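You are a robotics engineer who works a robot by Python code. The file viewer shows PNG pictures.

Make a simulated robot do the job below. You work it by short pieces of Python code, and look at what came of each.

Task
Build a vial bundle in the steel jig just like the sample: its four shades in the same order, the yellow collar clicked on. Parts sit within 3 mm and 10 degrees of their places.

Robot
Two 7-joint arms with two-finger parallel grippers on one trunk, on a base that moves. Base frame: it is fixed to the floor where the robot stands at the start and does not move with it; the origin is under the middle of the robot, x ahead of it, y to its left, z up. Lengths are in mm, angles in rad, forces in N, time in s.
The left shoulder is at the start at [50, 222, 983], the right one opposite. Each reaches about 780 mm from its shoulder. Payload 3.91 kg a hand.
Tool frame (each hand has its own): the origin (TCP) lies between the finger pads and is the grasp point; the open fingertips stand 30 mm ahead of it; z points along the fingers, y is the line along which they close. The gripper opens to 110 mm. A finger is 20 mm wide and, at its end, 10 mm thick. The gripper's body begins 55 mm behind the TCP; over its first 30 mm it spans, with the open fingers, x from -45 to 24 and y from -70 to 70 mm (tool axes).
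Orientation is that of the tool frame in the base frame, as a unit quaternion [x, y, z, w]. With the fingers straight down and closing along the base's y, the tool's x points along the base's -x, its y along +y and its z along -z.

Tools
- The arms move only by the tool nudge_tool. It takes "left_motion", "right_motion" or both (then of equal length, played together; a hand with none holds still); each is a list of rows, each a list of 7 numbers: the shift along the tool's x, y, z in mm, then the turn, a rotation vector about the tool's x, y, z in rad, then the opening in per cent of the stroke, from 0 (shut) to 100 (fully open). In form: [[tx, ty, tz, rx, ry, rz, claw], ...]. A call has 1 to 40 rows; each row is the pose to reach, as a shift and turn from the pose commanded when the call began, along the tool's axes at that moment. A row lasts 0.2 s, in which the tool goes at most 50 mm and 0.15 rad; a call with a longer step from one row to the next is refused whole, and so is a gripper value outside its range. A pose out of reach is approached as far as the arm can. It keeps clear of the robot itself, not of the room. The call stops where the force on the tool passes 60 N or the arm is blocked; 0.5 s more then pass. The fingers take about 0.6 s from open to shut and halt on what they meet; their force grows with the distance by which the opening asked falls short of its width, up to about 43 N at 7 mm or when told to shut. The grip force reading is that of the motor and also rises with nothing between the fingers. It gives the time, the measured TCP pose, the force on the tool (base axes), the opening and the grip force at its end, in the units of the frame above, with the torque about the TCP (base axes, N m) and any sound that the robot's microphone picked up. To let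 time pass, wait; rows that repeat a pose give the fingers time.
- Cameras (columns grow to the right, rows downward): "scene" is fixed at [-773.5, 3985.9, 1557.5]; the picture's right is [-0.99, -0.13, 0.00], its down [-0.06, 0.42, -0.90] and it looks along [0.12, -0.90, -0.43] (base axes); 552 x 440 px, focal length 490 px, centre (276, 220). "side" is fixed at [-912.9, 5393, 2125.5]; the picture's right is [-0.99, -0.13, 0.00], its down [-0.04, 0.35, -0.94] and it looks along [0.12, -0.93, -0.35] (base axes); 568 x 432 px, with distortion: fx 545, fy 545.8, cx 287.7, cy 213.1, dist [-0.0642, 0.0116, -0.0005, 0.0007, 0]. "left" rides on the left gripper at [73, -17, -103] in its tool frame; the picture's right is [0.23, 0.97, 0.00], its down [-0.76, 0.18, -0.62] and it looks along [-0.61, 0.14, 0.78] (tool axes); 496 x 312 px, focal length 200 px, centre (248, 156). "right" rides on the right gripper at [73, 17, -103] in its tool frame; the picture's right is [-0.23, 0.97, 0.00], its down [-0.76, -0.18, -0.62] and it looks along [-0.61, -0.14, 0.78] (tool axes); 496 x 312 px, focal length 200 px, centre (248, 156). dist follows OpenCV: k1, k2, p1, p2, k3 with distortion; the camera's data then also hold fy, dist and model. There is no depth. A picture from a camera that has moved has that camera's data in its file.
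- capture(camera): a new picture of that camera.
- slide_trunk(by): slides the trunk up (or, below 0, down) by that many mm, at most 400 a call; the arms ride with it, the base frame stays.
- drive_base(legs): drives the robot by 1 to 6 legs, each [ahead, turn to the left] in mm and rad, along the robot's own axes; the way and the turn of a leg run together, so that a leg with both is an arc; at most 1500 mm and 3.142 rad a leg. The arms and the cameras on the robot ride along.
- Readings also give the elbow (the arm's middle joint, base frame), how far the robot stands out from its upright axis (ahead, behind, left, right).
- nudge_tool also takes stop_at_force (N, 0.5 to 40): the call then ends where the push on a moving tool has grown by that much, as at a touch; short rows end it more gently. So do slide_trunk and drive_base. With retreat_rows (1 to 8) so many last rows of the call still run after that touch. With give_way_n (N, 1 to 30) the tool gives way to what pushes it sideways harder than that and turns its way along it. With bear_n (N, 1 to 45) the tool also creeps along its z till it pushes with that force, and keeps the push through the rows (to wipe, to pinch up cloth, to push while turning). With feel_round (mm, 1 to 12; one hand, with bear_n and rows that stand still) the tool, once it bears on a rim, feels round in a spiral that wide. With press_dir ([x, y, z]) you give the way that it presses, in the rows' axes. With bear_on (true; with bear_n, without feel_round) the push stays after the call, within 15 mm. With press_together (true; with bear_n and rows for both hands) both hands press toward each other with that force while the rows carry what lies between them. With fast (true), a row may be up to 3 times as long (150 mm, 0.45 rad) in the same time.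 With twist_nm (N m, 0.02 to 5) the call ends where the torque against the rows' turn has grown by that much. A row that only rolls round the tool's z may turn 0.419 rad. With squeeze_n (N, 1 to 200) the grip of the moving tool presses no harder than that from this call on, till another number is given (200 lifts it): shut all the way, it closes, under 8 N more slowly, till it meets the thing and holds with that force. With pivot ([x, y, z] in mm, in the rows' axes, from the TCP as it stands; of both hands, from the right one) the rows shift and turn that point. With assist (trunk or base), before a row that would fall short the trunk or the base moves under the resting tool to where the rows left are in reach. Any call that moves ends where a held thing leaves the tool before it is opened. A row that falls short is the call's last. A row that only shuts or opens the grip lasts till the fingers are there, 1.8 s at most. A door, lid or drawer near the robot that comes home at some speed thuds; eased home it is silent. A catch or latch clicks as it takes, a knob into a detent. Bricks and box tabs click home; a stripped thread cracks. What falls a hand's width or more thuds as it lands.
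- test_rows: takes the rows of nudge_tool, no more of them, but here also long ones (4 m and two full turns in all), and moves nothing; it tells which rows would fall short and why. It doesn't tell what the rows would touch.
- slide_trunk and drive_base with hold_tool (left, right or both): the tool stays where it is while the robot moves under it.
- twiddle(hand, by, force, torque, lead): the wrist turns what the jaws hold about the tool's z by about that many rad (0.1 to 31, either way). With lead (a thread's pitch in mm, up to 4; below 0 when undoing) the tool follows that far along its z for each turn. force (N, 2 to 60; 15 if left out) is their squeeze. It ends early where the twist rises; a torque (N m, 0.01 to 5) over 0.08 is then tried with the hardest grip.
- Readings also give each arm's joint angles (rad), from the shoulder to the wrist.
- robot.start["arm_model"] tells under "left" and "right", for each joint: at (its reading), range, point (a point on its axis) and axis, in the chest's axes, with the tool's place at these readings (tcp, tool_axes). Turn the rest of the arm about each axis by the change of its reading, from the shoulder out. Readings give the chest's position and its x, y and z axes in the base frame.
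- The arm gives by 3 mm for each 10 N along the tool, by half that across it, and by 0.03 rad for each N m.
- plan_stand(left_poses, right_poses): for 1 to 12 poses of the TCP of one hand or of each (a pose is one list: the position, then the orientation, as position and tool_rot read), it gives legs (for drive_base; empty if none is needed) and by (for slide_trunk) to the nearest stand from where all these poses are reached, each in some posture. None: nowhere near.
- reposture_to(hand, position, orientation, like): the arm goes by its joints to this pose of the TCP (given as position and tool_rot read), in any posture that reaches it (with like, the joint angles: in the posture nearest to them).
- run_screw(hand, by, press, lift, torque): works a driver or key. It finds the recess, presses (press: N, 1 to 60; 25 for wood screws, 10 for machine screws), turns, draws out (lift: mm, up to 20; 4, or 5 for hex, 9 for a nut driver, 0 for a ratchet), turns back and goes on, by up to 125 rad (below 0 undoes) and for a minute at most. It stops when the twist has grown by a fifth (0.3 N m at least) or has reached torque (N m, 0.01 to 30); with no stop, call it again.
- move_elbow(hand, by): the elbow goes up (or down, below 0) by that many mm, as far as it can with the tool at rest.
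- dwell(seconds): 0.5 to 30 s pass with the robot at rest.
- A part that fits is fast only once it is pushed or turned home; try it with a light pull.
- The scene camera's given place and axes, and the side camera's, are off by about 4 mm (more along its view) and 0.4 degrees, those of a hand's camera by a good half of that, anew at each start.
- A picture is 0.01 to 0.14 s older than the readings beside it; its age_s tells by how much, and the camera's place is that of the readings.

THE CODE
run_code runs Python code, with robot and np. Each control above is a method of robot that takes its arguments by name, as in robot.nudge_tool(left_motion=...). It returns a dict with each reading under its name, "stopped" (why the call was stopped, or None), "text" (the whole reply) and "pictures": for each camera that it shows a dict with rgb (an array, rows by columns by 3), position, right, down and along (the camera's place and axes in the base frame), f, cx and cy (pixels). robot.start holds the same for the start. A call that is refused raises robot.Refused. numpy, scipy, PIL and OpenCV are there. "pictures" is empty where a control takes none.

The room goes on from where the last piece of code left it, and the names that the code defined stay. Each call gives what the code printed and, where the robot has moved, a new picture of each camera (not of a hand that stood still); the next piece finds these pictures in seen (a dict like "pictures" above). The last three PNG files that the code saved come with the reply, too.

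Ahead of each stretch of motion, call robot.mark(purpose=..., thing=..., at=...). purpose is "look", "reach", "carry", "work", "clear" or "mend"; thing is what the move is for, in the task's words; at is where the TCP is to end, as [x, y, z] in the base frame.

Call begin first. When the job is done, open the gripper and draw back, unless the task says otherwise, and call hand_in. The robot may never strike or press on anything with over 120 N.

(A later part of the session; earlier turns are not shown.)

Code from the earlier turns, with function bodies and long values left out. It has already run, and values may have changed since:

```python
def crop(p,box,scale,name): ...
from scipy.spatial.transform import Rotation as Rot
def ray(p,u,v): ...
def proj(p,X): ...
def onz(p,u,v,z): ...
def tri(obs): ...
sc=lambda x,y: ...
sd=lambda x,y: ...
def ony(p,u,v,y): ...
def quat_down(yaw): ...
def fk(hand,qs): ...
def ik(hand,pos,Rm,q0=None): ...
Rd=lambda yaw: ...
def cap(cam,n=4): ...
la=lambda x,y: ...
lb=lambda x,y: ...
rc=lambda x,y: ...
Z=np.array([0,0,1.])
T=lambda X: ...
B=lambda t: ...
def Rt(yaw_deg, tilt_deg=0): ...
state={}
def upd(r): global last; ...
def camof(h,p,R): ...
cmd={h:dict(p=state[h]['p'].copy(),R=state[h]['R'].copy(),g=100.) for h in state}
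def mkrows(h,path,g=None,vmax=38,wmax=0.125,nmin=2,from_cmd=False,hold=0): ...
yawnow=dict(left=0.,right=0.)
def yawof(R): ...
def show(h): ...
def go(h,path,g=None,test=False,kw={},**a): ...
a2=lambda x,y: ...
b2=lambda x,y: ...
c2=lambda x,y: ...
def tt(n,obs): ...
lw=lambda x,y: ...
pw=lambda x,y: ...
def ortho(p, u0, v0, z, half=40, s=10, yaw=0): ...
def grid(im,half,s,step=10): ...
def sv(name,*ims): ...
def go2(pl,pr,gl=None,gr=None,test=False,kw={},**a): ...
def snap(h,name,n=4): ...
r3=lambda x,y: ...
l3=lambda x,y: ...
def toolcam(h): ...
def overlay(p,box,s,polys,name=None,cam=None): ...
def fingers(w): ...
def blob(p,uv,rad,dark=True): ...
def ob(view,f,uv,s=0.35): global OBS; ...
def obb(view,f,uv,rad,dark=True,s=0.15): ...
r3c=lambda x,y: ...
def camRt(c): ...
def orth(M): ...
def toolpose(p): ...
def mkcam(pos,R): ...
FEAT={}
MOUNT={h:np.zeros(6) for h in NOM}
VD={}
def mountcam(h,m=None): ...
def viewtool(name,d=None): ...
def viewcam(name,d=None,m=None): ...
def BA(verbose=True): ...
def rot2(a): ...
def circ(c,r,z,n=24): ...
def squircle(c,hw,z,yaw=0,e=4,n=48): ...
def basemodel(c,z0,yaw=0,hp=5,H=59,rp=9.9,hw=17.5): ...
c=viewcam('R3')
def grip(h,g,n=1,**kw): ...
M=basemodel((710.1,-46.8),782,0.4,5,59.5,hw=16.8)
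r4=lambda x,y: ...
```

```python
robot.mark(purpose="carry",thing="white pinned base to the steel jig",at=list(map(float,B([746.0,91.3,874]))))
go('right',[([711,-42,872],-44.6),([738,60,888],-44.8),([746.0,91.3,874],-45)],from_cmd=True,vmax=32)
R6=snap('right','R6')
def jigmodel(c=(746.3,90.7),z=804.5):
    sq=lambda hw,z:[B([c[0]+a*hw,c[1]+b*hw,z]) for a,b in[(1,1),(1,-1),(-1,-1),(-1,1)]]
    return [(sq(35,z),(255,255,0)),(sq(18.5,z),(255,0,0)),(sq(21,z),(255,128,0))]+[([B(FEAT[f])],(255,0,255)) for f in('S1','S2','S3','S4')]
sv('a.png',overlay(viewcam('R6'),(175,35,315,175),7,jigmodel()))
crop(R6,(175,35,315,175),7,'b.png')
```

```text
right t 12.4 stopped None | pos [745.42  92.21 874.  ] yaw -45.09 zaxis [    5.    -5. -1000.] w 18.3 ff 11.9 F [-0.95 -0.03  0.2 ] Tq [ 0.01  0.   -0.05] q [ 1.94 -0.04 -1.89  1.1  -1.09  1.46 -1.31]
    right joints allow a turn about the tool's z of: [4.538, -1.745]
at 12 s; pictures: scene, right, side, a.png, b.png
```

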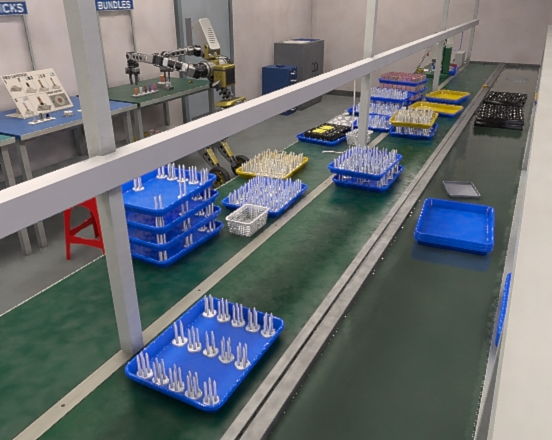

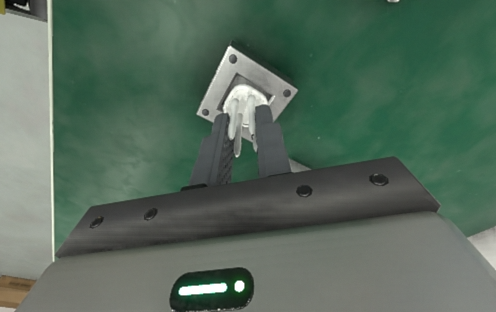

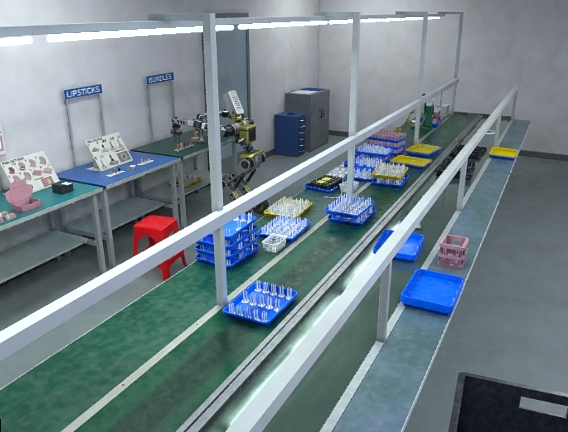

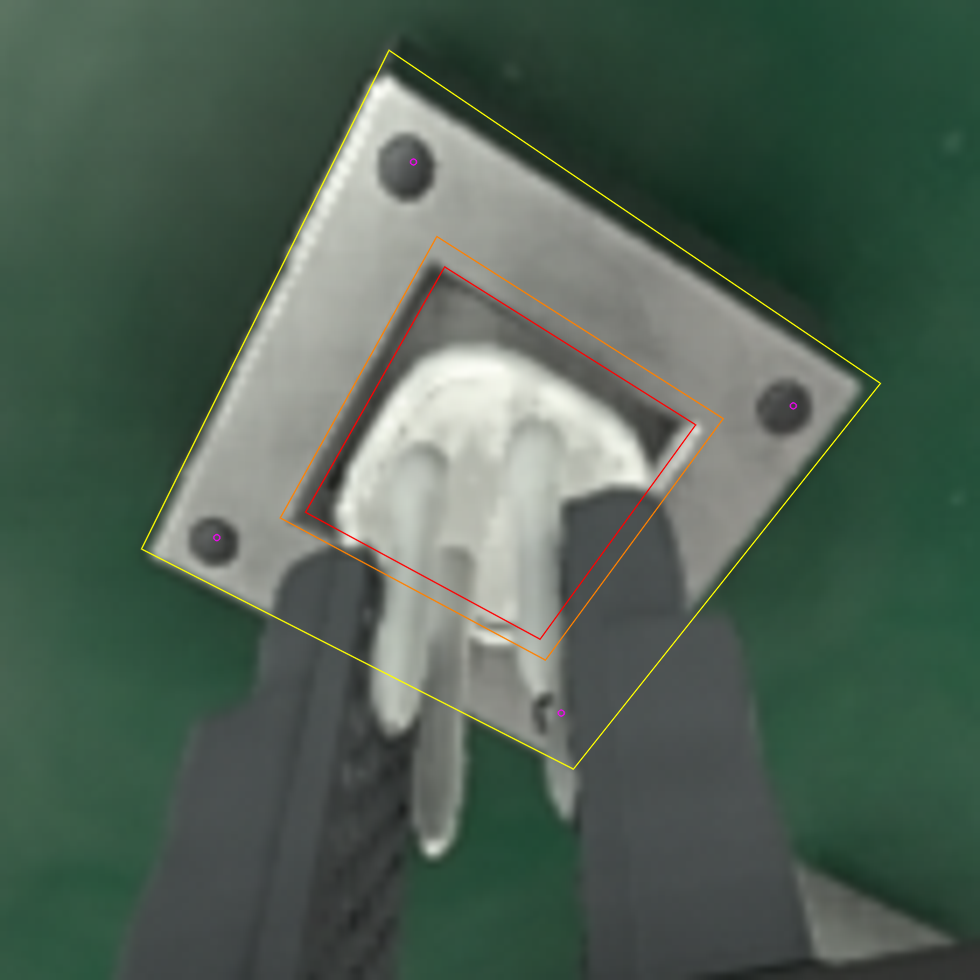

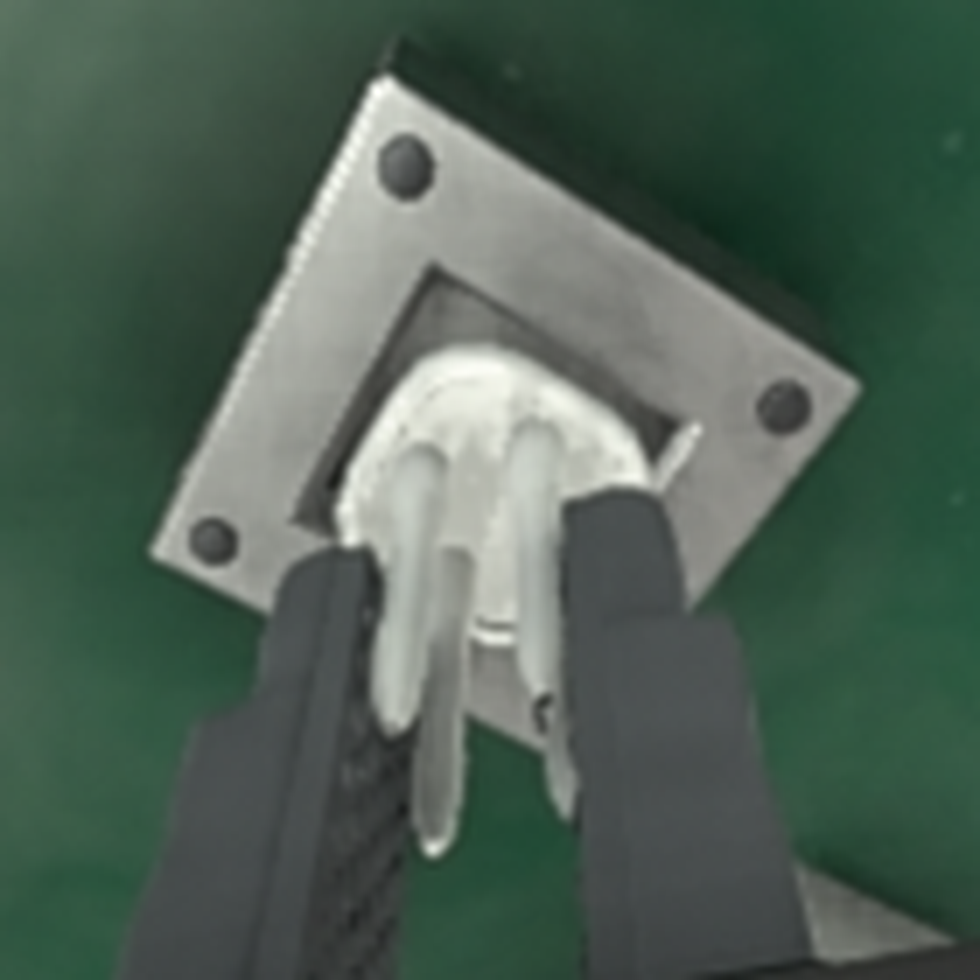

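```python
r6=lambda x,y:(175+x/7,35+y/7)
print(obb('R6','S2',r6(406,167),6.5),obb('R6','S3',r6(783,407),6),obb('R6','S1',r6(212,541),5.2))
def jigsq(F):
    S=np.array([F[f][:2] for f in('S1','S2','S3','S4')]);c=S.mean(0)
    d=[rot2(90*k)@(S[k]-c) for k in range(4)]
    return ((np.array(d)-np.mean(d,0))/.08).ravel()
EXTRA=[jigsq]
BA(0)
print(MOUNT,{v:T(VD[v][:3]) for v in VD})
S=np.array([FEAT[f] for f in('S1','S2','S3','S4')]);print(S,S.mean(0))
c=viewcam('R6')
for z in (803.5,805): 
    print('pocket',z,[T(onz(c,*r6(*a),z))[:2]-S.mean(0)[:2] for a in [(432,259),(703,426),(290,522)]],'outer',[T(onz(c,*r6(*a),z))[:2]-S.mean(0)[:2] for a in [(382,70),(862,387),(149,552)]])
print('tool',T(viewtool('R6')[0]),T(viewtool('R4')[0]))
c=viewcam('R4')
for z in (783,785,787): print('feet',z,np.mean([T(onz(c,*r4(*a),z)) for a in [(420,164),(312,330)]],0))
for z in (837,839,841): print('tips',z,np.mean([T(onz(c,*r4(*a),z)) for a in [(470,661),(232,548)]],0))
c=viewcam('R3')
for z in (783,785,787): print('feet',z,np.mean([T(onz(c,222+a[0]/14,60+a[1]/14,z)) for a in [(406,236),(277,457)]],0))
for z in (837,839,841): print('tips',z,np.mean([T(onz(c,*r3(*a)[1:],z)) for a in [(514,564),(400,497)]],0))
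```

```text
[0.21 0.29] [0.23 0.23] [0.37 0.16]
{'left': array([ 0.42, -1.63, -1.34,  0.24,  0.2 , -2.05]), 'right': array([-1.33,  2.41, -2.09,  2.14, -2.45,  1.16])} {'L0': array([-0.34, -0.14, -0.33]), 'L1': array([ 0.3 ,  0.13, -0.06]), 'L2': array([-0.5 , -0.35,  0.14]), 'L3': array([ 0.11, -0.02, -0.04]), 'R0': array([-0.07, -0.24,  0.17]), 'R1': array([0.32, 0.13, 0.09]), 'R3': array([-0.62, -0.04, -0.41]), 'R4': array([ 0.19, -0.36,  0.04]), 'R6': array([0.14, 0.56, 0.24])}
[[719.23  63.34 806.29]
 [718.77 117.44 806.29]
 [772.85 117.9  806.32]
 [773.34  63.86 806.31]] [746.05  90.64 806.3 ]
pocket 803.5 [array([-19.72,  18.95]), array([20.26, 19.29]), array([-19.16, -20.78])] outer [array([-34.37,  33.51]), array([34.35, 33.98]), array([-33.63, -34.93])]
pocket 805 [array([-19.89,  19.36]), array([19.76, 19.7 ]), array([-19.33, -20.02])] outer [array([-34.41,  33.81]), array([33.72, 34.26]), array([-33.68, -34.05])]
tool [744.8   92.53 873.75] [709.59 -46.85 838.36]
feet 783 [710.4  -47.35 783.  ]
feet 785 [709.92 -46.53 785.  ]
feet 787 [709.43 -45.71 787.  ]
tips 837 [711.4  -49.37 837.  ]
tips 839 [710.65 -48.09 839.  ]
tips 841 [709.9 -46.8 841. ]
feet 783 [710.01 -47.67 783.  ]
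feet 785 [709.66 -47.06 785.  ]
feet 787 [709.3  -46.45 787.  ]
tips 837 [711.53 -49.27 837.  ]
tips 839 [711.04 -48.44 839.  ]
tips 841 [710.55 -47.61 841.  ]
at 12 s; pictures: none, as the robot has not moved
```

```python
def rel(h,steps,g=None,**kw):
    """steps: cumulative [du,dv,dz,(dyaw deg),(claw)] in bench axes from the commanded pose"""
    R0=cmd[h]['R'];g=cmd[h]['g'] if g is None else g;rows=[]
    for s in steps:
        dy=s[3] if len(s)>3 else 0
        rows.append([*map(float,R0.T@B(s[:3])),*map(float,R0.T@Z*np.radians(dy)),float(s[4] if len(s)>4 else g)])
    r=robot.nudge_tool(**{h+'_motion':rows},**kw);upd(r)
    s=steps[-1];dy=s[3] if len(s)>3 else 0
    cmd[h]['g']=rows[-1][6]
    yawnow[h]+=dy;cmd[h]['R']=Rot.from_euler('z',np.radians(dy)).as_matrix()@R0
    cmd[h]['p']=cmd[h]['p']+B(s[:3]) if not(r['stopped'] or 'bear_n' in kw) else state[h]['p'].copy()
    show(h);return r
robot.mark(purpose="carry",thing="white pinned base into the steel jig",at=list(map(float,B([746.5,90,852]))))
st=[[.5,-1,-2,.4],[.75,-1.5,-5,.6]]+[[.75,-1.5,-z,.6] for z in np.arange(7.5,35,1.8)]
rel('right',st,stop_at_force=3)
R7=snap('right','R7')
crop(R7,(175,35,315,175),7,'b.png')
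```

```text
right t 15.5 stopped stopped in row 13 (right hand): the force on the tool changed by as much as was asked; the commanded pose now lies on the row's line, as far along as the tool got | pos [747.25  88.62 853.1 ] yaw -44.52 zaxis [    4.    -1. -1000.] w 18.3 ff 12.6 F [0.61 2.14 0.6 ] Tq [0.04 0.01 0.03] q [ 1.91 -0.02 -1.91  1.12 -1.12  1.42 -1.31]
    right joints allow a turn about the tool's z of: [4.538, -1.745]
    stopped in row 13 (right hand): the force on the tool changed by as much as was asked; the commanded pose now lies on the row's line, as far along as the tool got
at 15 s; pictures: scene, right, side, b.png
```

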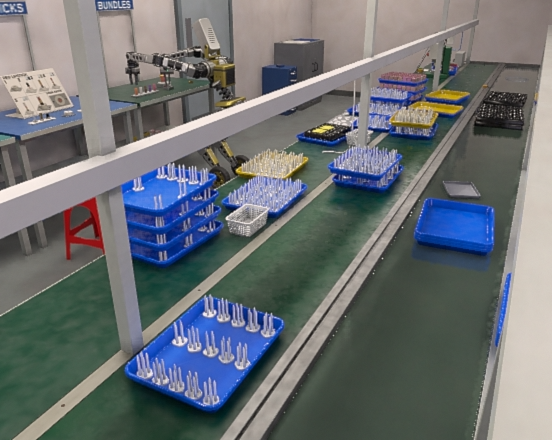

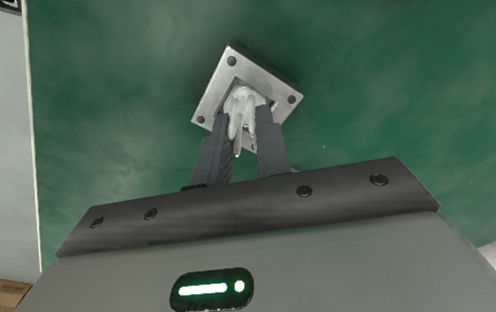

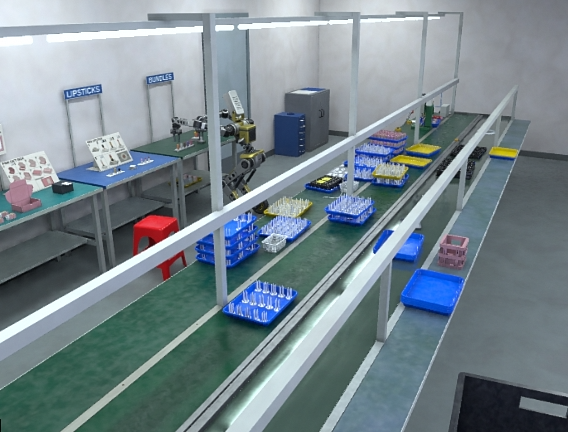

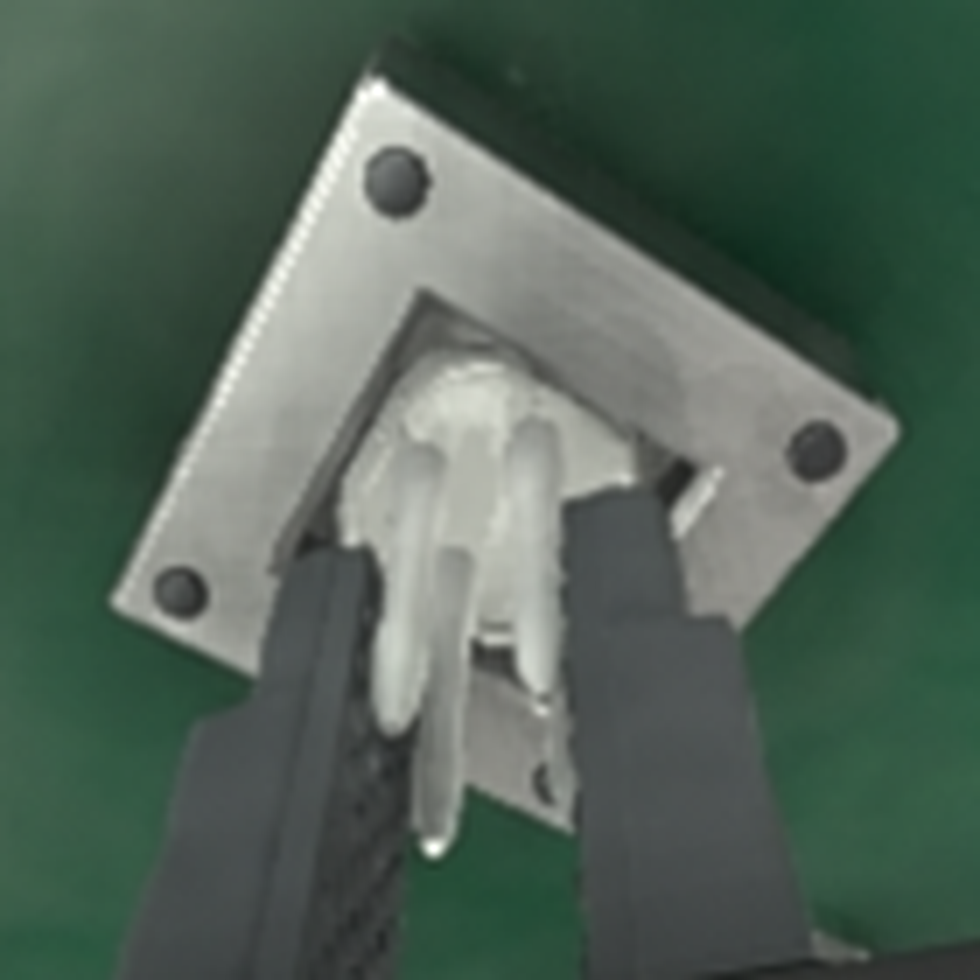

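```python
robot.mark(purpose="work",thing="white pinned base in the steel jig",at=list(map(float,B([746.8,89.5,852]))))
rel('right',[[-.4,.9,0]]*4,bear_n=6)
R8=snap('right','R8')
crop(R8,(175,35,315,175),7,'b.png')
```

```text
right t 16.4 stopped None | pos [746.87  88.8  852.9 ] yaw -44.68 zaxis [    6.    -1. -1000.] w 18.3 ff 12.5 F [-0.52  0.56  6.  ] Tq [-0.05  0.01  0.02] q [ 1.91 -0.02 -1.91  1.12 -1.12  1.42 -1.31]
    right joints allow a turn about the tool's z of: [4.538, -1.745]
at 16 s; pictures: scene, side, b.png
```

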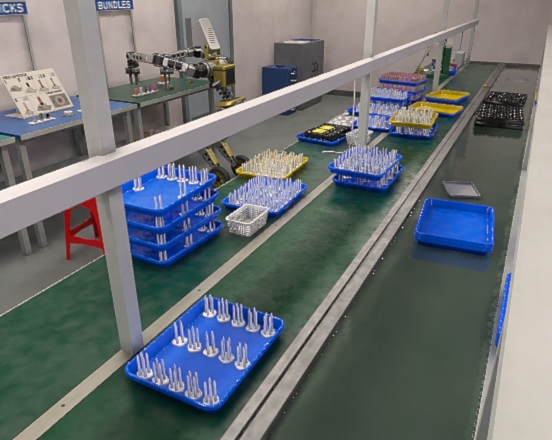

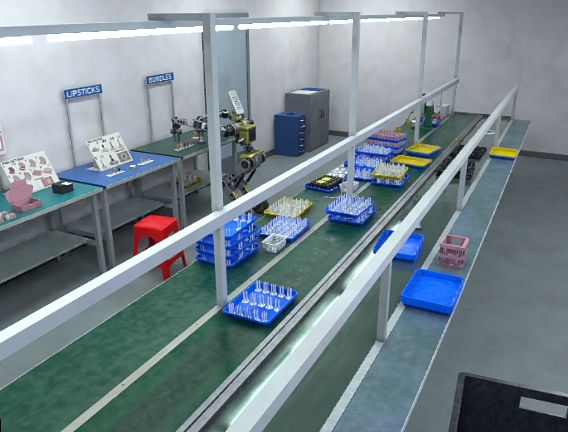

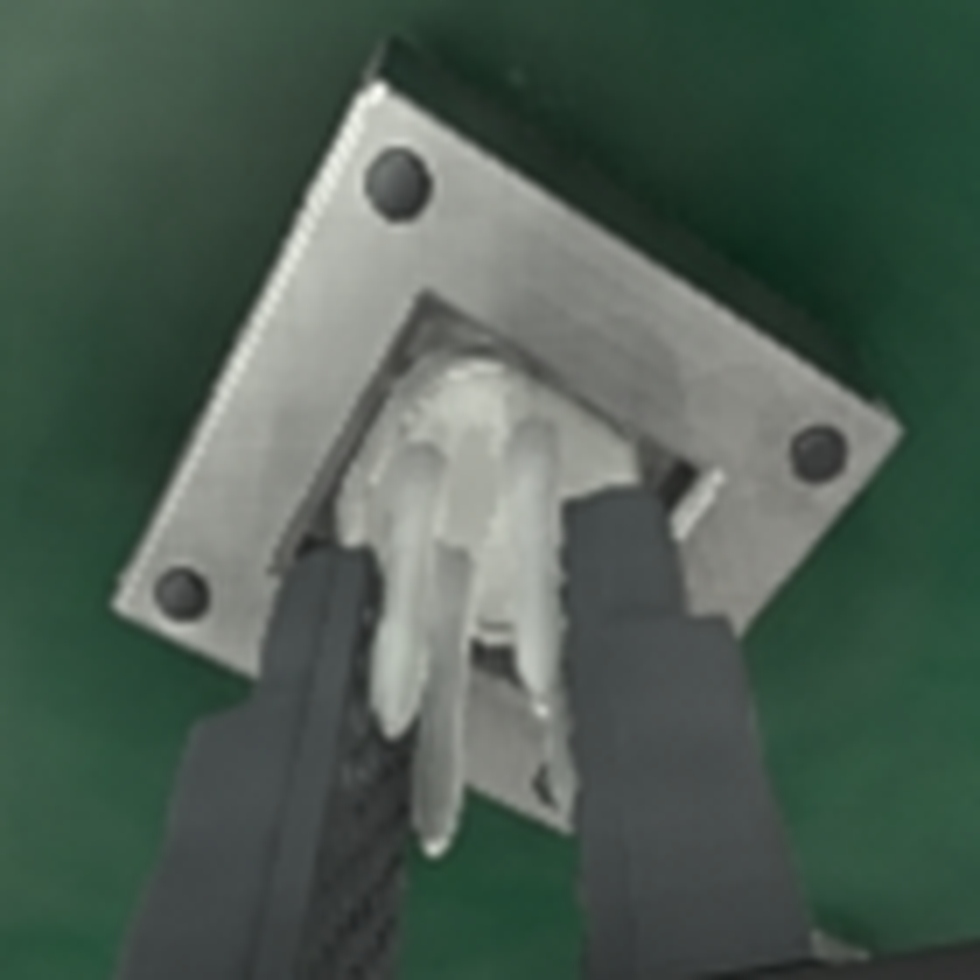

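```python
def relrows(h,steps,g=None):
    R0=cmd[h]['R'];g=cmd[h]['g'] if g is None else g;rows=[]
    for s in steps:
        dy=s[3] if len(s)>3 else 0
        rows.append([*map(float,R0.T@B(s[:3])),*map(float,R0.T@Z*np.radians(dy)),float(s[4] if len(s)>4 else g)])
    return rows
def rel2(sl,sr,**kw):
    rl,rr=relrows('left',sl),relrows('right',sr)
    r=robot.nudge_tool(left_motion=rl,right_motion=rr,**kw);upd(r)
    for h,s,rows in(('left',sl[-1],rl),('right',sr[-1],rr)):
        dy=s[3] if len(s)>3 else 0
        cmd[h]['g']=rows[-1][6];yawnow[h]+=dy;cmd[h]['R']=Rot.from_euler('z',np.radians(dy)).as_matrix()@cmd[h]['R']
        cmd[h]['p']=cmd[h]['p']+B(s[:3]) if not r['stopped'] else state[h]['p'].copy()
        show(h)
orc=np.array([((FEAT['or1'][0]+FEAT['or2'][0])/2+FEAT['or3'][0])/2,(FEAT['or1'][1]+FEAT['or2'][1])/2,861])
d=orc-T(viewtool('L3')[0]);print(orc,d)
robot.mark(purpose="clear",thing="white pinned base (the left hand reaches for the orange vial)",at=list(map(float,B([746.8,89,905]))))
sl=[[*(d*np.array([min(1,2.2*a),min(1,2.2*a),a])),0,38-10*min(1,1.5*a)] for a in(.06,.2,.4,.6,.8,.94,1)]
sr=[[0,0,0,0,30],[0,0,0,0,30],[0,0,3,0,30],[0,0,14,0,30],[0,0,30,0,32],[0,0,45,0,36],[0,0,52,0,40]]
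rel2(sl,sr)
R9=snap('right','R9');L4=snap('left','L4')
crop(R9,(185,25,305,145),8,'a.png')
def vialmodel(c,z0,yaw=0,H=52,hw=14.2,d=14.2):
    # c: middle between flat face and apex; yaw 0: apex towards +u
    t=[np.array(c[:2])+rot2(yaw)@q for q in([-d/2,-hw],[-d/2,hw],[d/2,0])]
    return [([B([*q,z0]) for q in t],(255,0,0)),([B([*q,z0+H]) for q in t],(0,255,255))]
overlay(viewcam('L4'),(200,70,310,170),9,vialmodel(orc,793),'b.png');
```

```text
[772.44 461.29 861.  ] [ -2.02  -5.54 -42.48]
left t 19.0 stopped None | pos [773.03 460.46 859.8 ] yaw 90.05 zaxis [   -6.    -1. -1000.] w 31.6 ff 0.1 F [-0.12 -0.26 -0.2 ] Tq [ 0.01  0.03 -0.02] q [ 2.02  0.91 -2.11  1.17 -1.25  1.52 -1.39]
    left joints allow a turn about the tool's z of: [1.571, -4.363]
    right joints allow a turn about the tool's z of: [4.538, -1.745]
right t 19.0 stopped None | pos [746.26  90.18 902.2 ] yaw -44.52 zaxis [    6.    -1. -1000.] w 44.6 ff 0.0 F [-0.69 -0.15  0.8 ] Tq [-0.02  0.02  0.  ] q [ 1.98 -0.03 -1.85  1.07 -1.08  1.52 -1.33]
    left joints allow a turn about the tool's z of: [1.571, -4.363]
    right joints allow a turn about the tool's z of: [4.538, -1.745]
at 19 s; pictures: scene, right, left, side, a.png, b.png
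```

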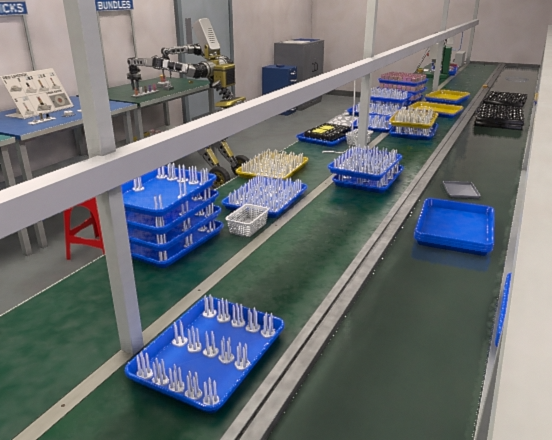

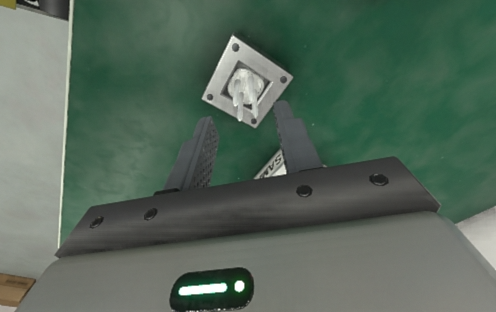

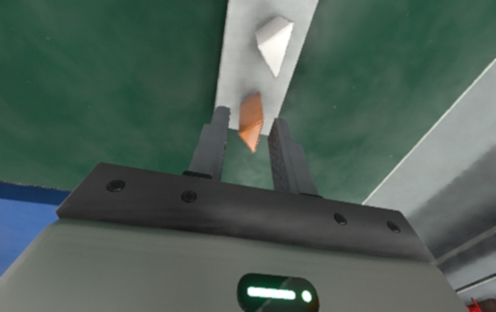

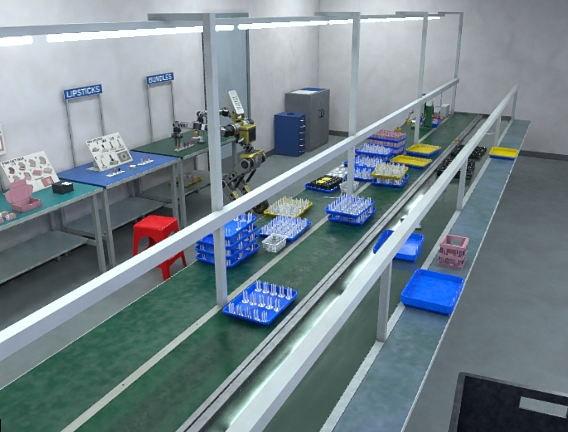

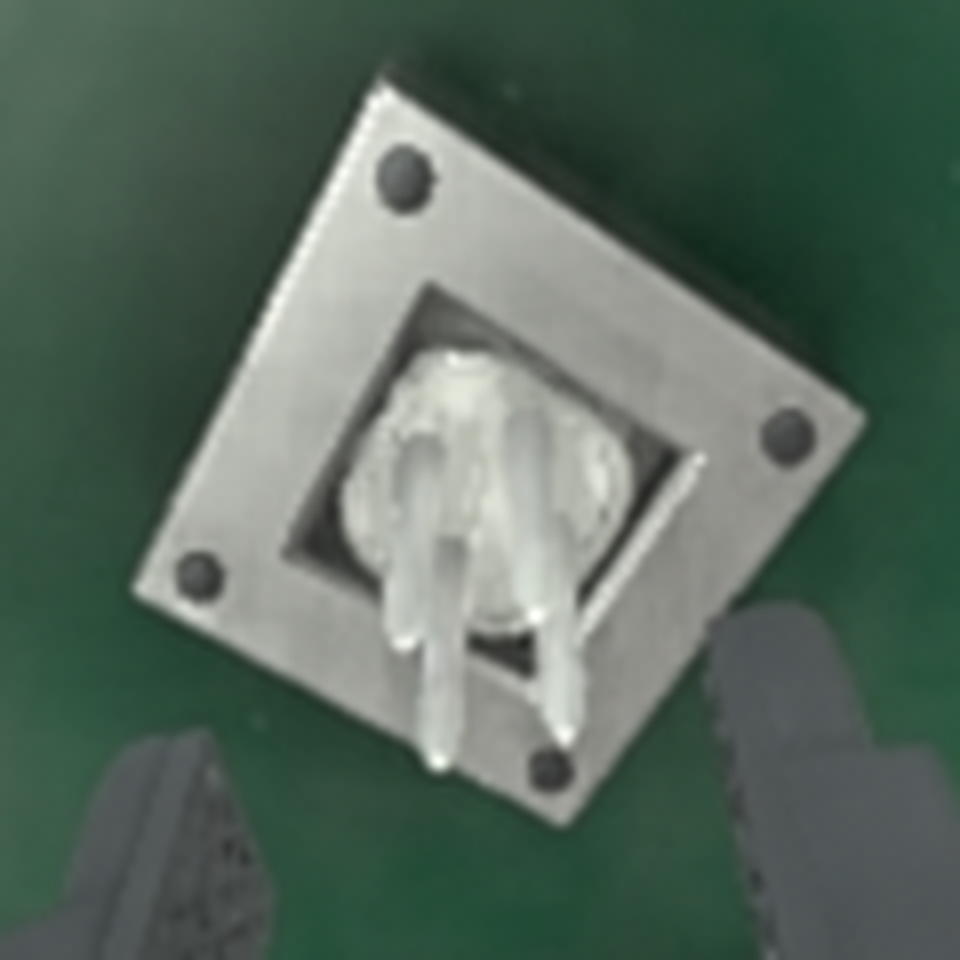

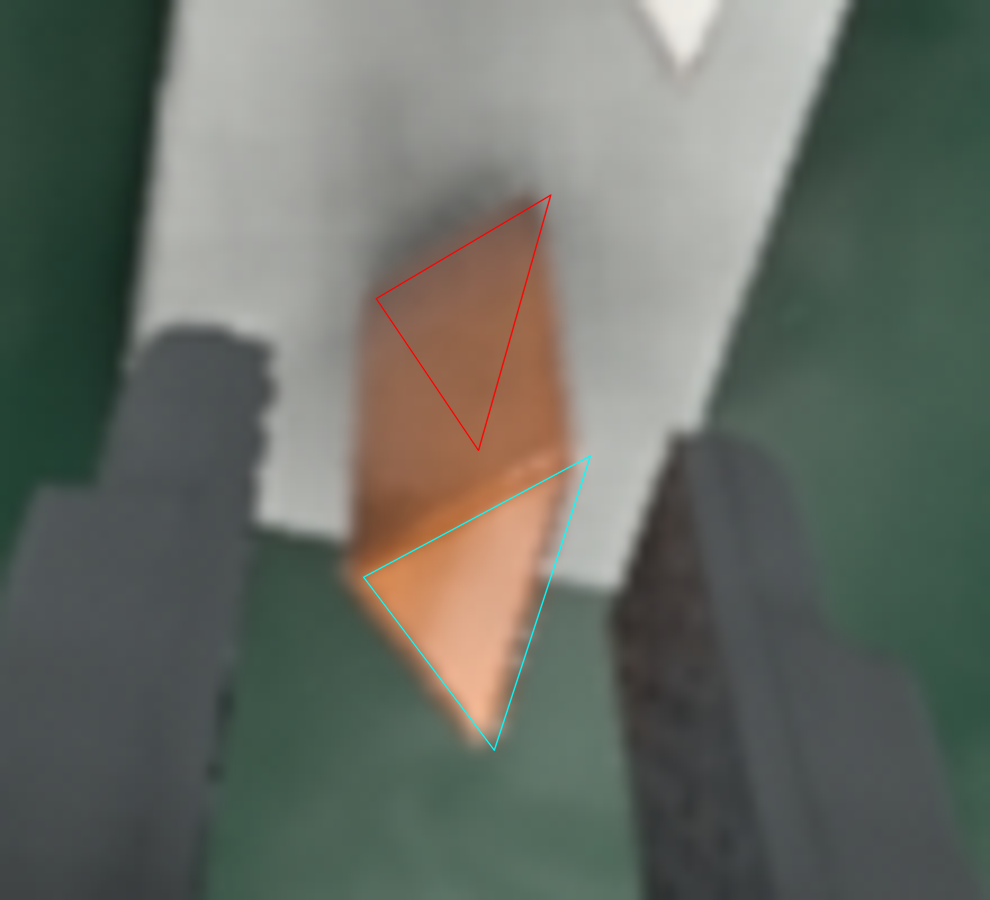

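```python
l4=lambda x,y:(200+x/9,70+y/9)
r9=lambda x,y:(185+x/8,25+y/8)
print(obb('R9','S2',r9(405,178),6),obb('R9','S3',r9(787,437),5.5),obb('R9','S1',r9(199,576),4.7),obb('R9','S4',r9(550,770),4.2))
for f,a in zip(['jA','jC','jB','jD'],[(439,773),(567,747),(403,650),(538,619)]):
    print(f,[T(onz(viewcam('R9'),*r9(*a),z)) for z in(853,856)])
for f,a in zip(['or1','or2','or3','orf'],[(575,440),(482,755),(343,572),(533,192)]): ob('L4',f,l4(*a))
crop(L4,(240,0,310,90),10,'a.png')
def intool(h,uv,z):
    return onz(mkcam(*mountcam(h)),*uv,z)
for z in (14,15,16): print(z,[intool('left',l4(*a),z) for a in [(575,440),(482,755),(343,572)]])
for z in (66,67,68): print(z,[intool('left',l4(*a),z) for a in [(533,192),(365,290)]])
overlay(L4,(200,70,310,170),9,fingers(31.6),'b.png',mkcam(*mountcam('left')));
```

```text
[0.14 0.4 ] [0.22 0.16] [0.2  0.07] [0.16 0.02]
jA [array([747.93,  78.93, 853.  ]), array([747.14,  80.42, 856.  ])]
jC [array([757.88,  88.88, 853.  ]), array([756.9 ,  90.17, 856.  ])]
jB [array([737.54,  89.17, 853.  ]), array([736.96,  90.45, 856.  ])]
jD [array([747.4 ,  99.33, 853.  ]), array([746.62, 100.41, 856.  ])]
14 [array([15.05,  5.55, 14.  ]), array([-14.74,   6.14,  14.  ]), array([ 0.08, -8.65, 14.  ])]
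15 [array([14.55,  5.76, 15.  ]), array([-15.49,   6.36,  15.  ]), array([-0.55, -8.56, 15.  ])]
16 [array([14.06,  5.97, 16.  ]), array([-16.24,   6.57,  16.  ]), array([-1.17, -8.48, 16.  ])]
66 [array([13.72,  5.09, 66.  ]), array([ 0.32, -8.53, 66.  ])]
67 [array([13.37,  5.24, 67.  ]), array([-0.11, -8.47, 67.  ])]
68 [array([13.01,  5.38, 68.  ]), array([-0.54, -8.41, 68.  ])]
at 19 s; pictures: a.png, b.png
```

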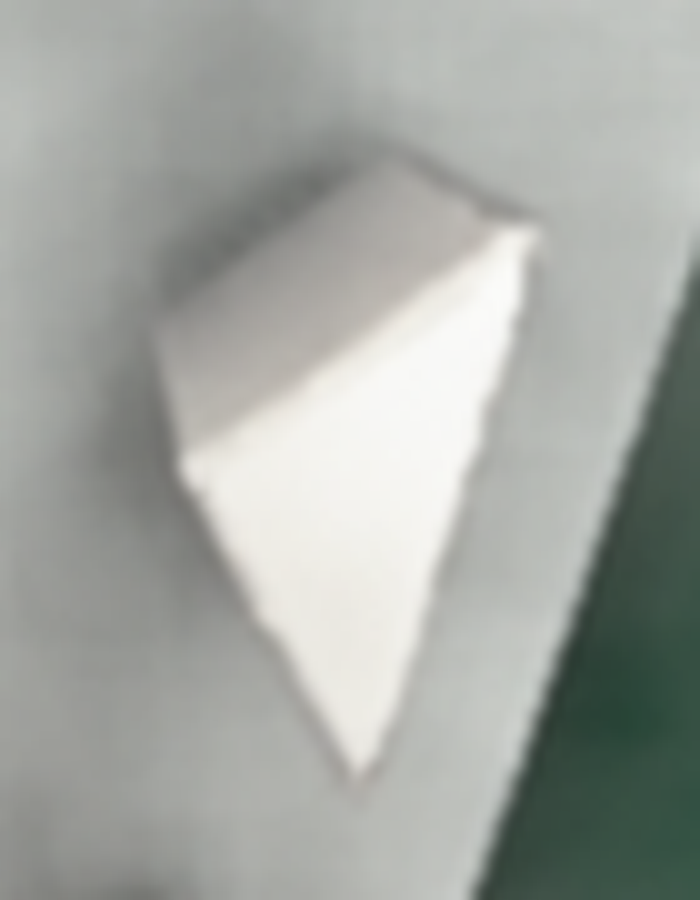

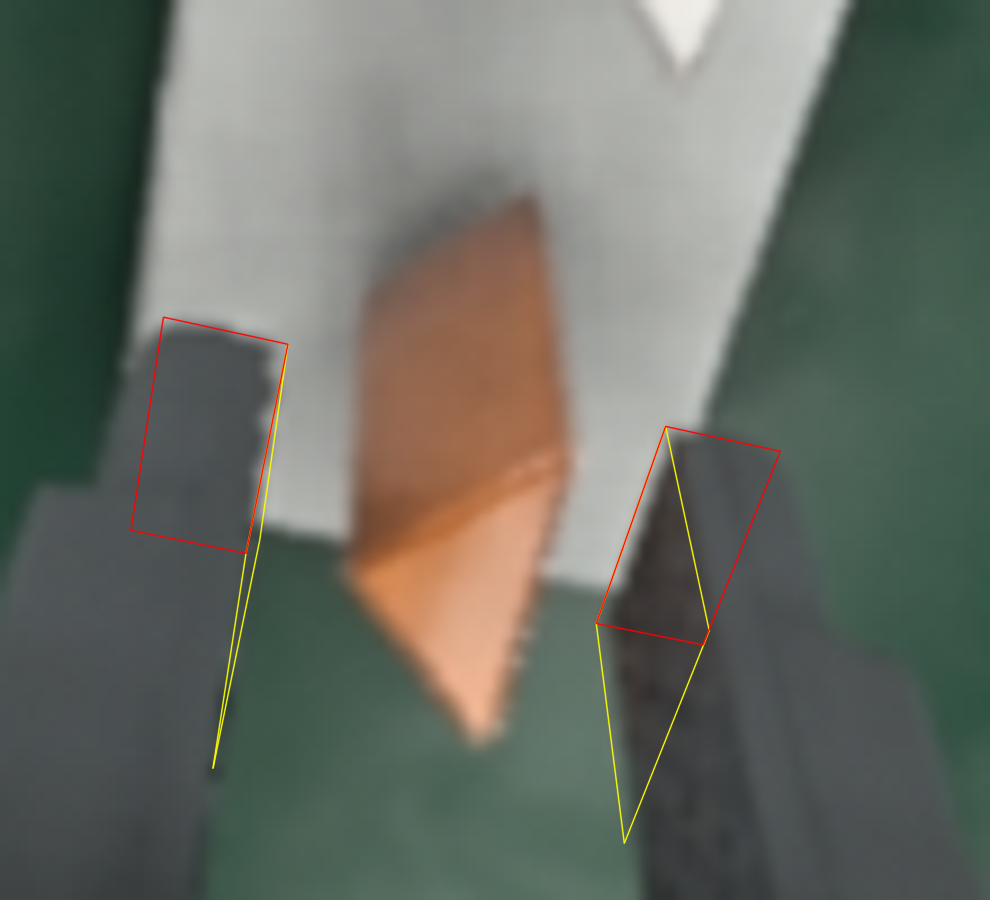

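```python
robot.mark(purpose="reach",thing="orange vial",at=list(map(float,B([774.4,460.6,860]))))
rel('left',[[1.4,.2,0,0,24],[1.4,.2,0,0,0]],squeeze_n=15)
L5=snap('left','L5')
crop(L5,(200,70,310,170),9,'a.png')
```

```text
left t 20.5 stopped None | pos [773.94 459.73 860.9 ] yaw 89.96 zaxis [   -8.    -1. -1000.] w 15.5 ff 12.3 F [-0.44 -0.26 -0.3 ] Tq [0.   0.05 0.  ] q [ 2.01  0.9  -2.11  1.15 -1.25  1.53 -1.4 ]
    left joints allow a turn about the tool's z of: [1.571, -4.363]
at 21 s; pictures: scene, left, side, a.png
```

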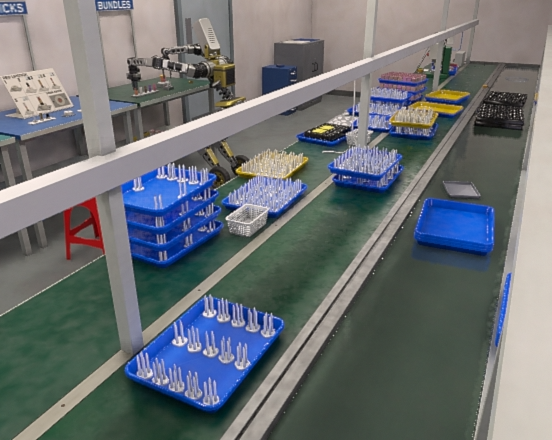

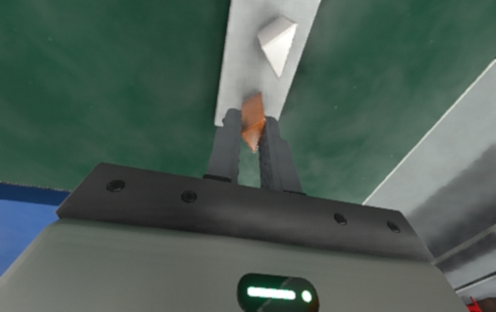

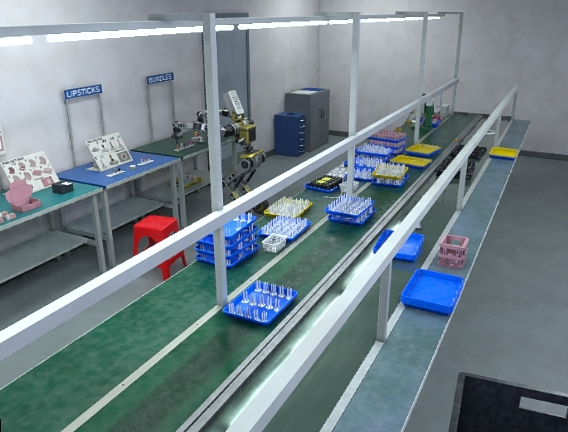

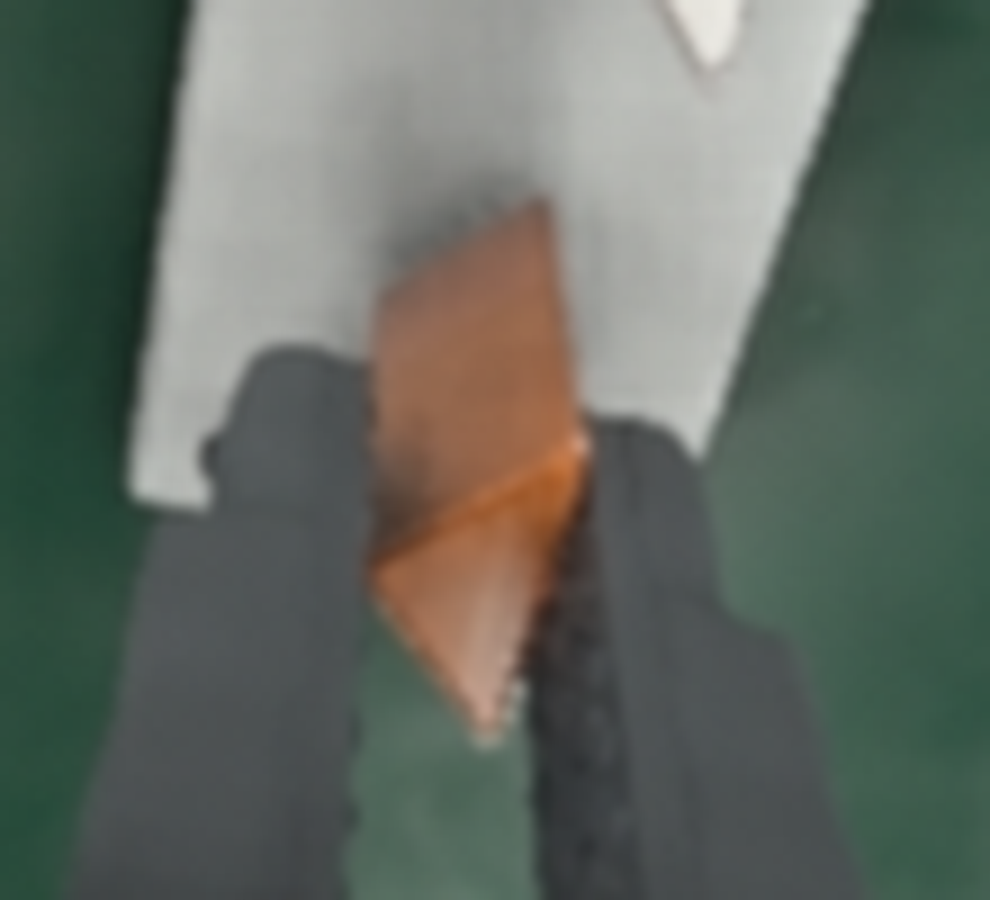

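```python
pl=[([774.2,460.2,885],90),([773,452,928],85),([752,170,945],12),([747.1,98.5,932],0)]
pr=[([750,0,906],-47),([775,-280,866],-57)]
cmd['left']['p']=state['left']['p'].copy()
go2(pl,pr,None,56,test=True)
robot.mark(purpose="carry",thing="orange vial to the base in the jig (the right hand goes to the yellow collar)",at=list(map(float,B([747.1,98.5,932]))))
go2(pl,pr,None,56,vmax=34)
L6=snap('left','L6');R10=snap('right','R10')
crop(L6,(195,20,315,160),8,'a.png')
crop(R10,(195,50,305,150),9,'b.png')
```

```text
16 every row is in reach
left t 24.2 stopped None | pos [748.85  96.22 929.6 ] yaw 0.30 zaxis [    4.    -1. -1000.] w 15.5 ff 12.0 F [0.69 0.15 0.2 ] Tq [ 0.01  0.04 -0.02] q [ 2.02  0.26 -1.8   1.28 -1.13  1.59 -2.16]
    left joints allow a turn about the tool's z of: [0.873, -5.411]
    right joints allow a turn about the tool's z of: [4.712, -1.222]
right t 24.2 stopped None | pos [ 775.25 -280.68  866.  ] yaw -56.93 zaxis [   -3.     5. -1000.] w 61.4 ff 0.0 F [ 0.35 -0.09  0.3 ] Tq [-0.01 -0.01 -0.05] q [ 2.02  0.82 -2.06  1.32 -1.23  1.51 -1.73]
    left joints allow a turn about the tool's z of: [0.873, -5.411]
    right joints allow a turn about the tool's z of: [4.712, -1.222]
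at 24 s; pictures: scene, right, left, side, a.png, b.png
```

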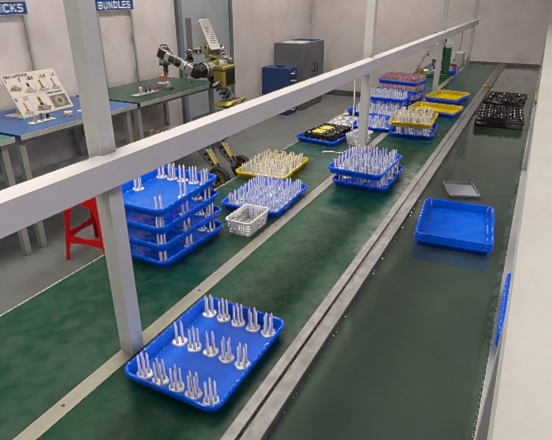

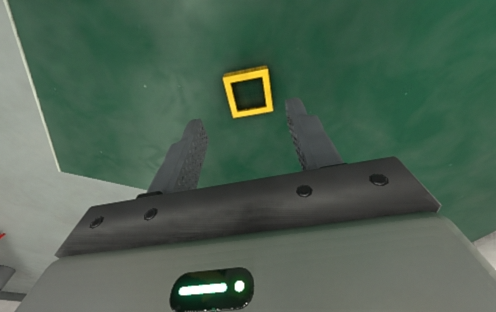

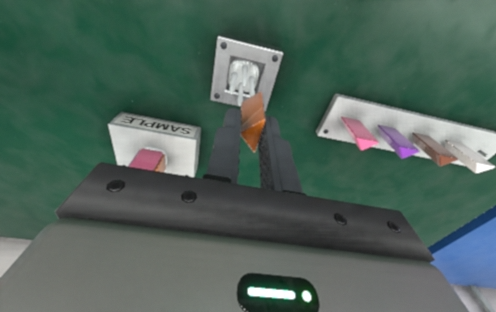

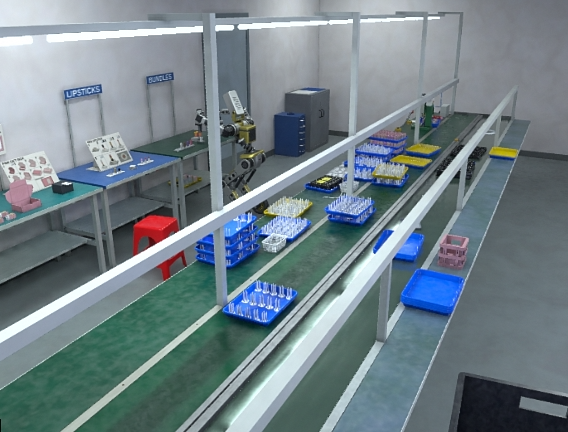

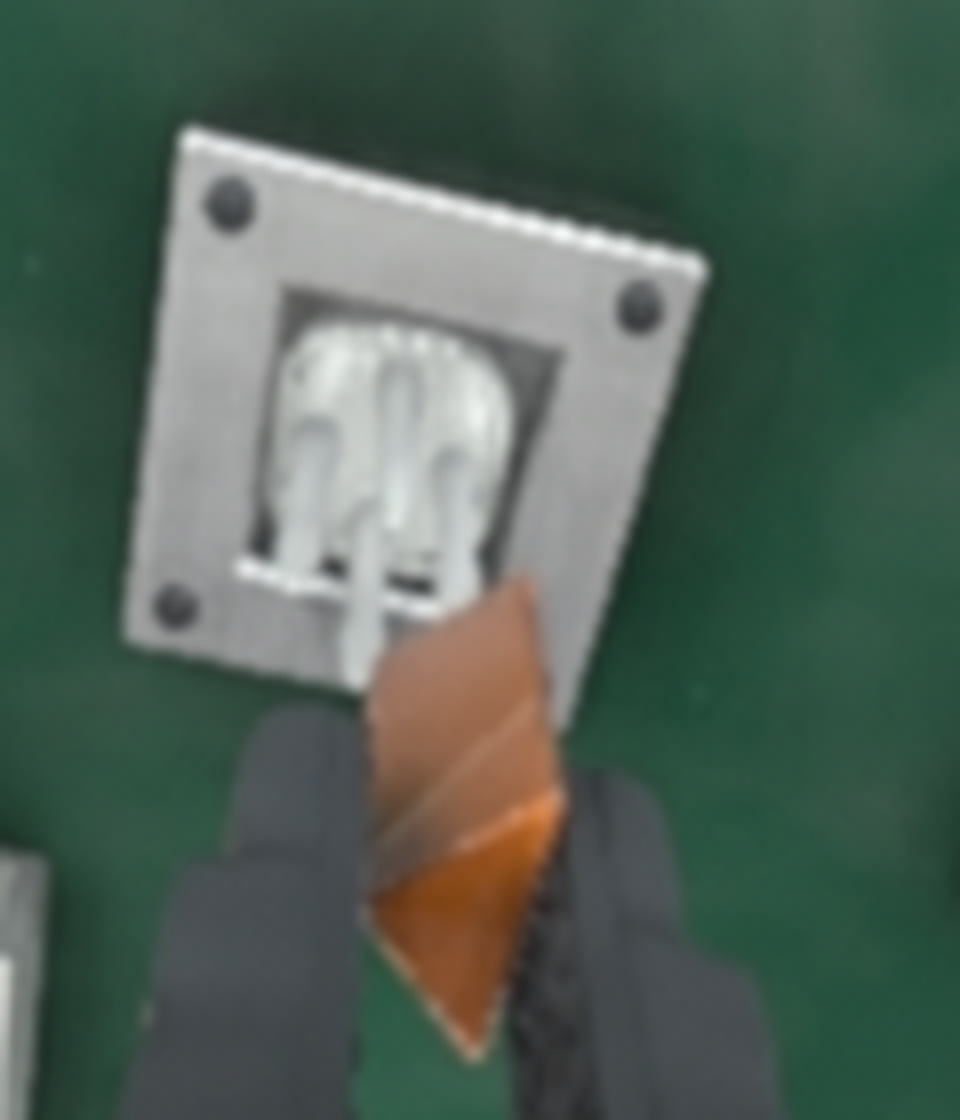

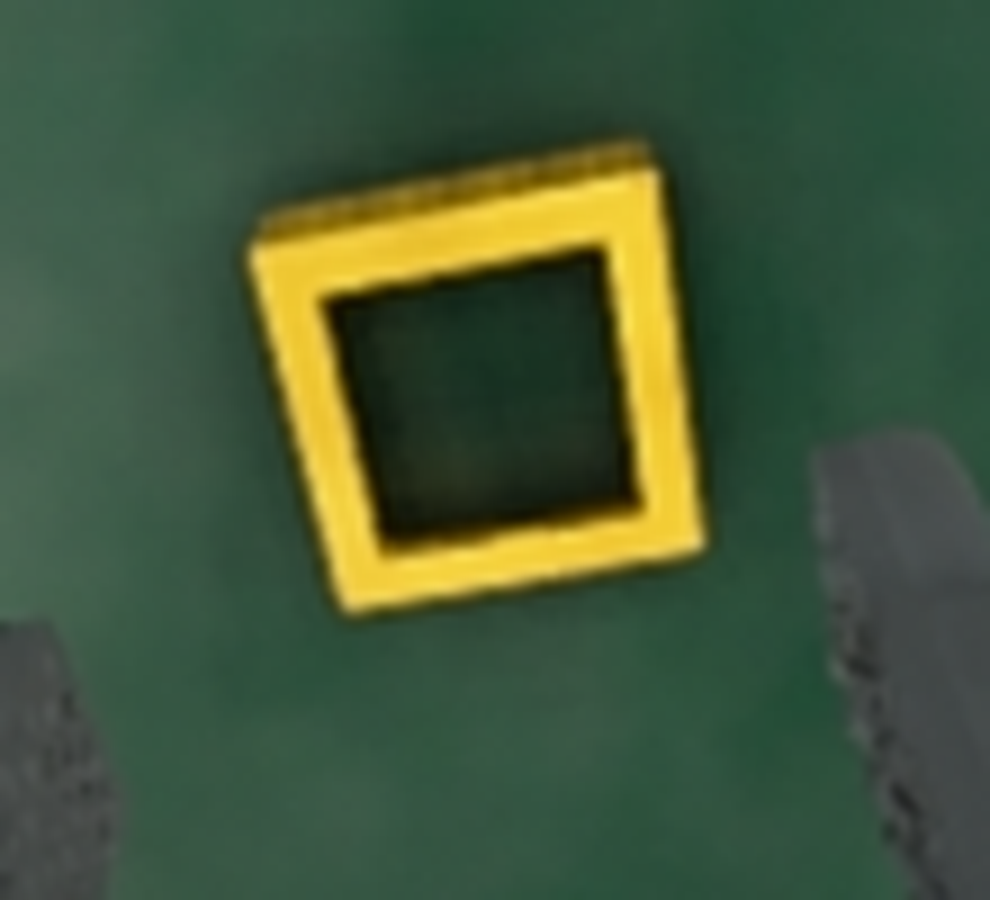

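```python
l6=lambda x,y:(195+x/8,20+y/8)
print(obb('L6','S1',l6(229,203),5),obb('L6','S2',l6(639,306),4.7),obb('L6','S4',l6(175,606),4.3),obb('L6','D1',(326,131),4))
l4w=lambda x,y:(240+x/10,y/10)
for f,a in zip(['wh1','wh2','wh3'],[(545,225),(358,790),(178,465)]): ob('L4',f,l4w(*a))
crop(L6,(310,85,496,185),6.5,'a.png')
for f,a in zip(['jA','jC','jB','jD'],[(439,773),(567,747),(403,650),(538,619)]): ob('R9',f,r9(*a),.4)
crop(L6,(218,52,272,112),18,'b.png')
crop(L6,(100,105,210,175),10,'c.png')
```

```text
[0.17 0.42] [0.1  0.52] [0.1  0.39] [0.01 0.45]
at 24 s; pictures: a.png, b.png, c.png
```

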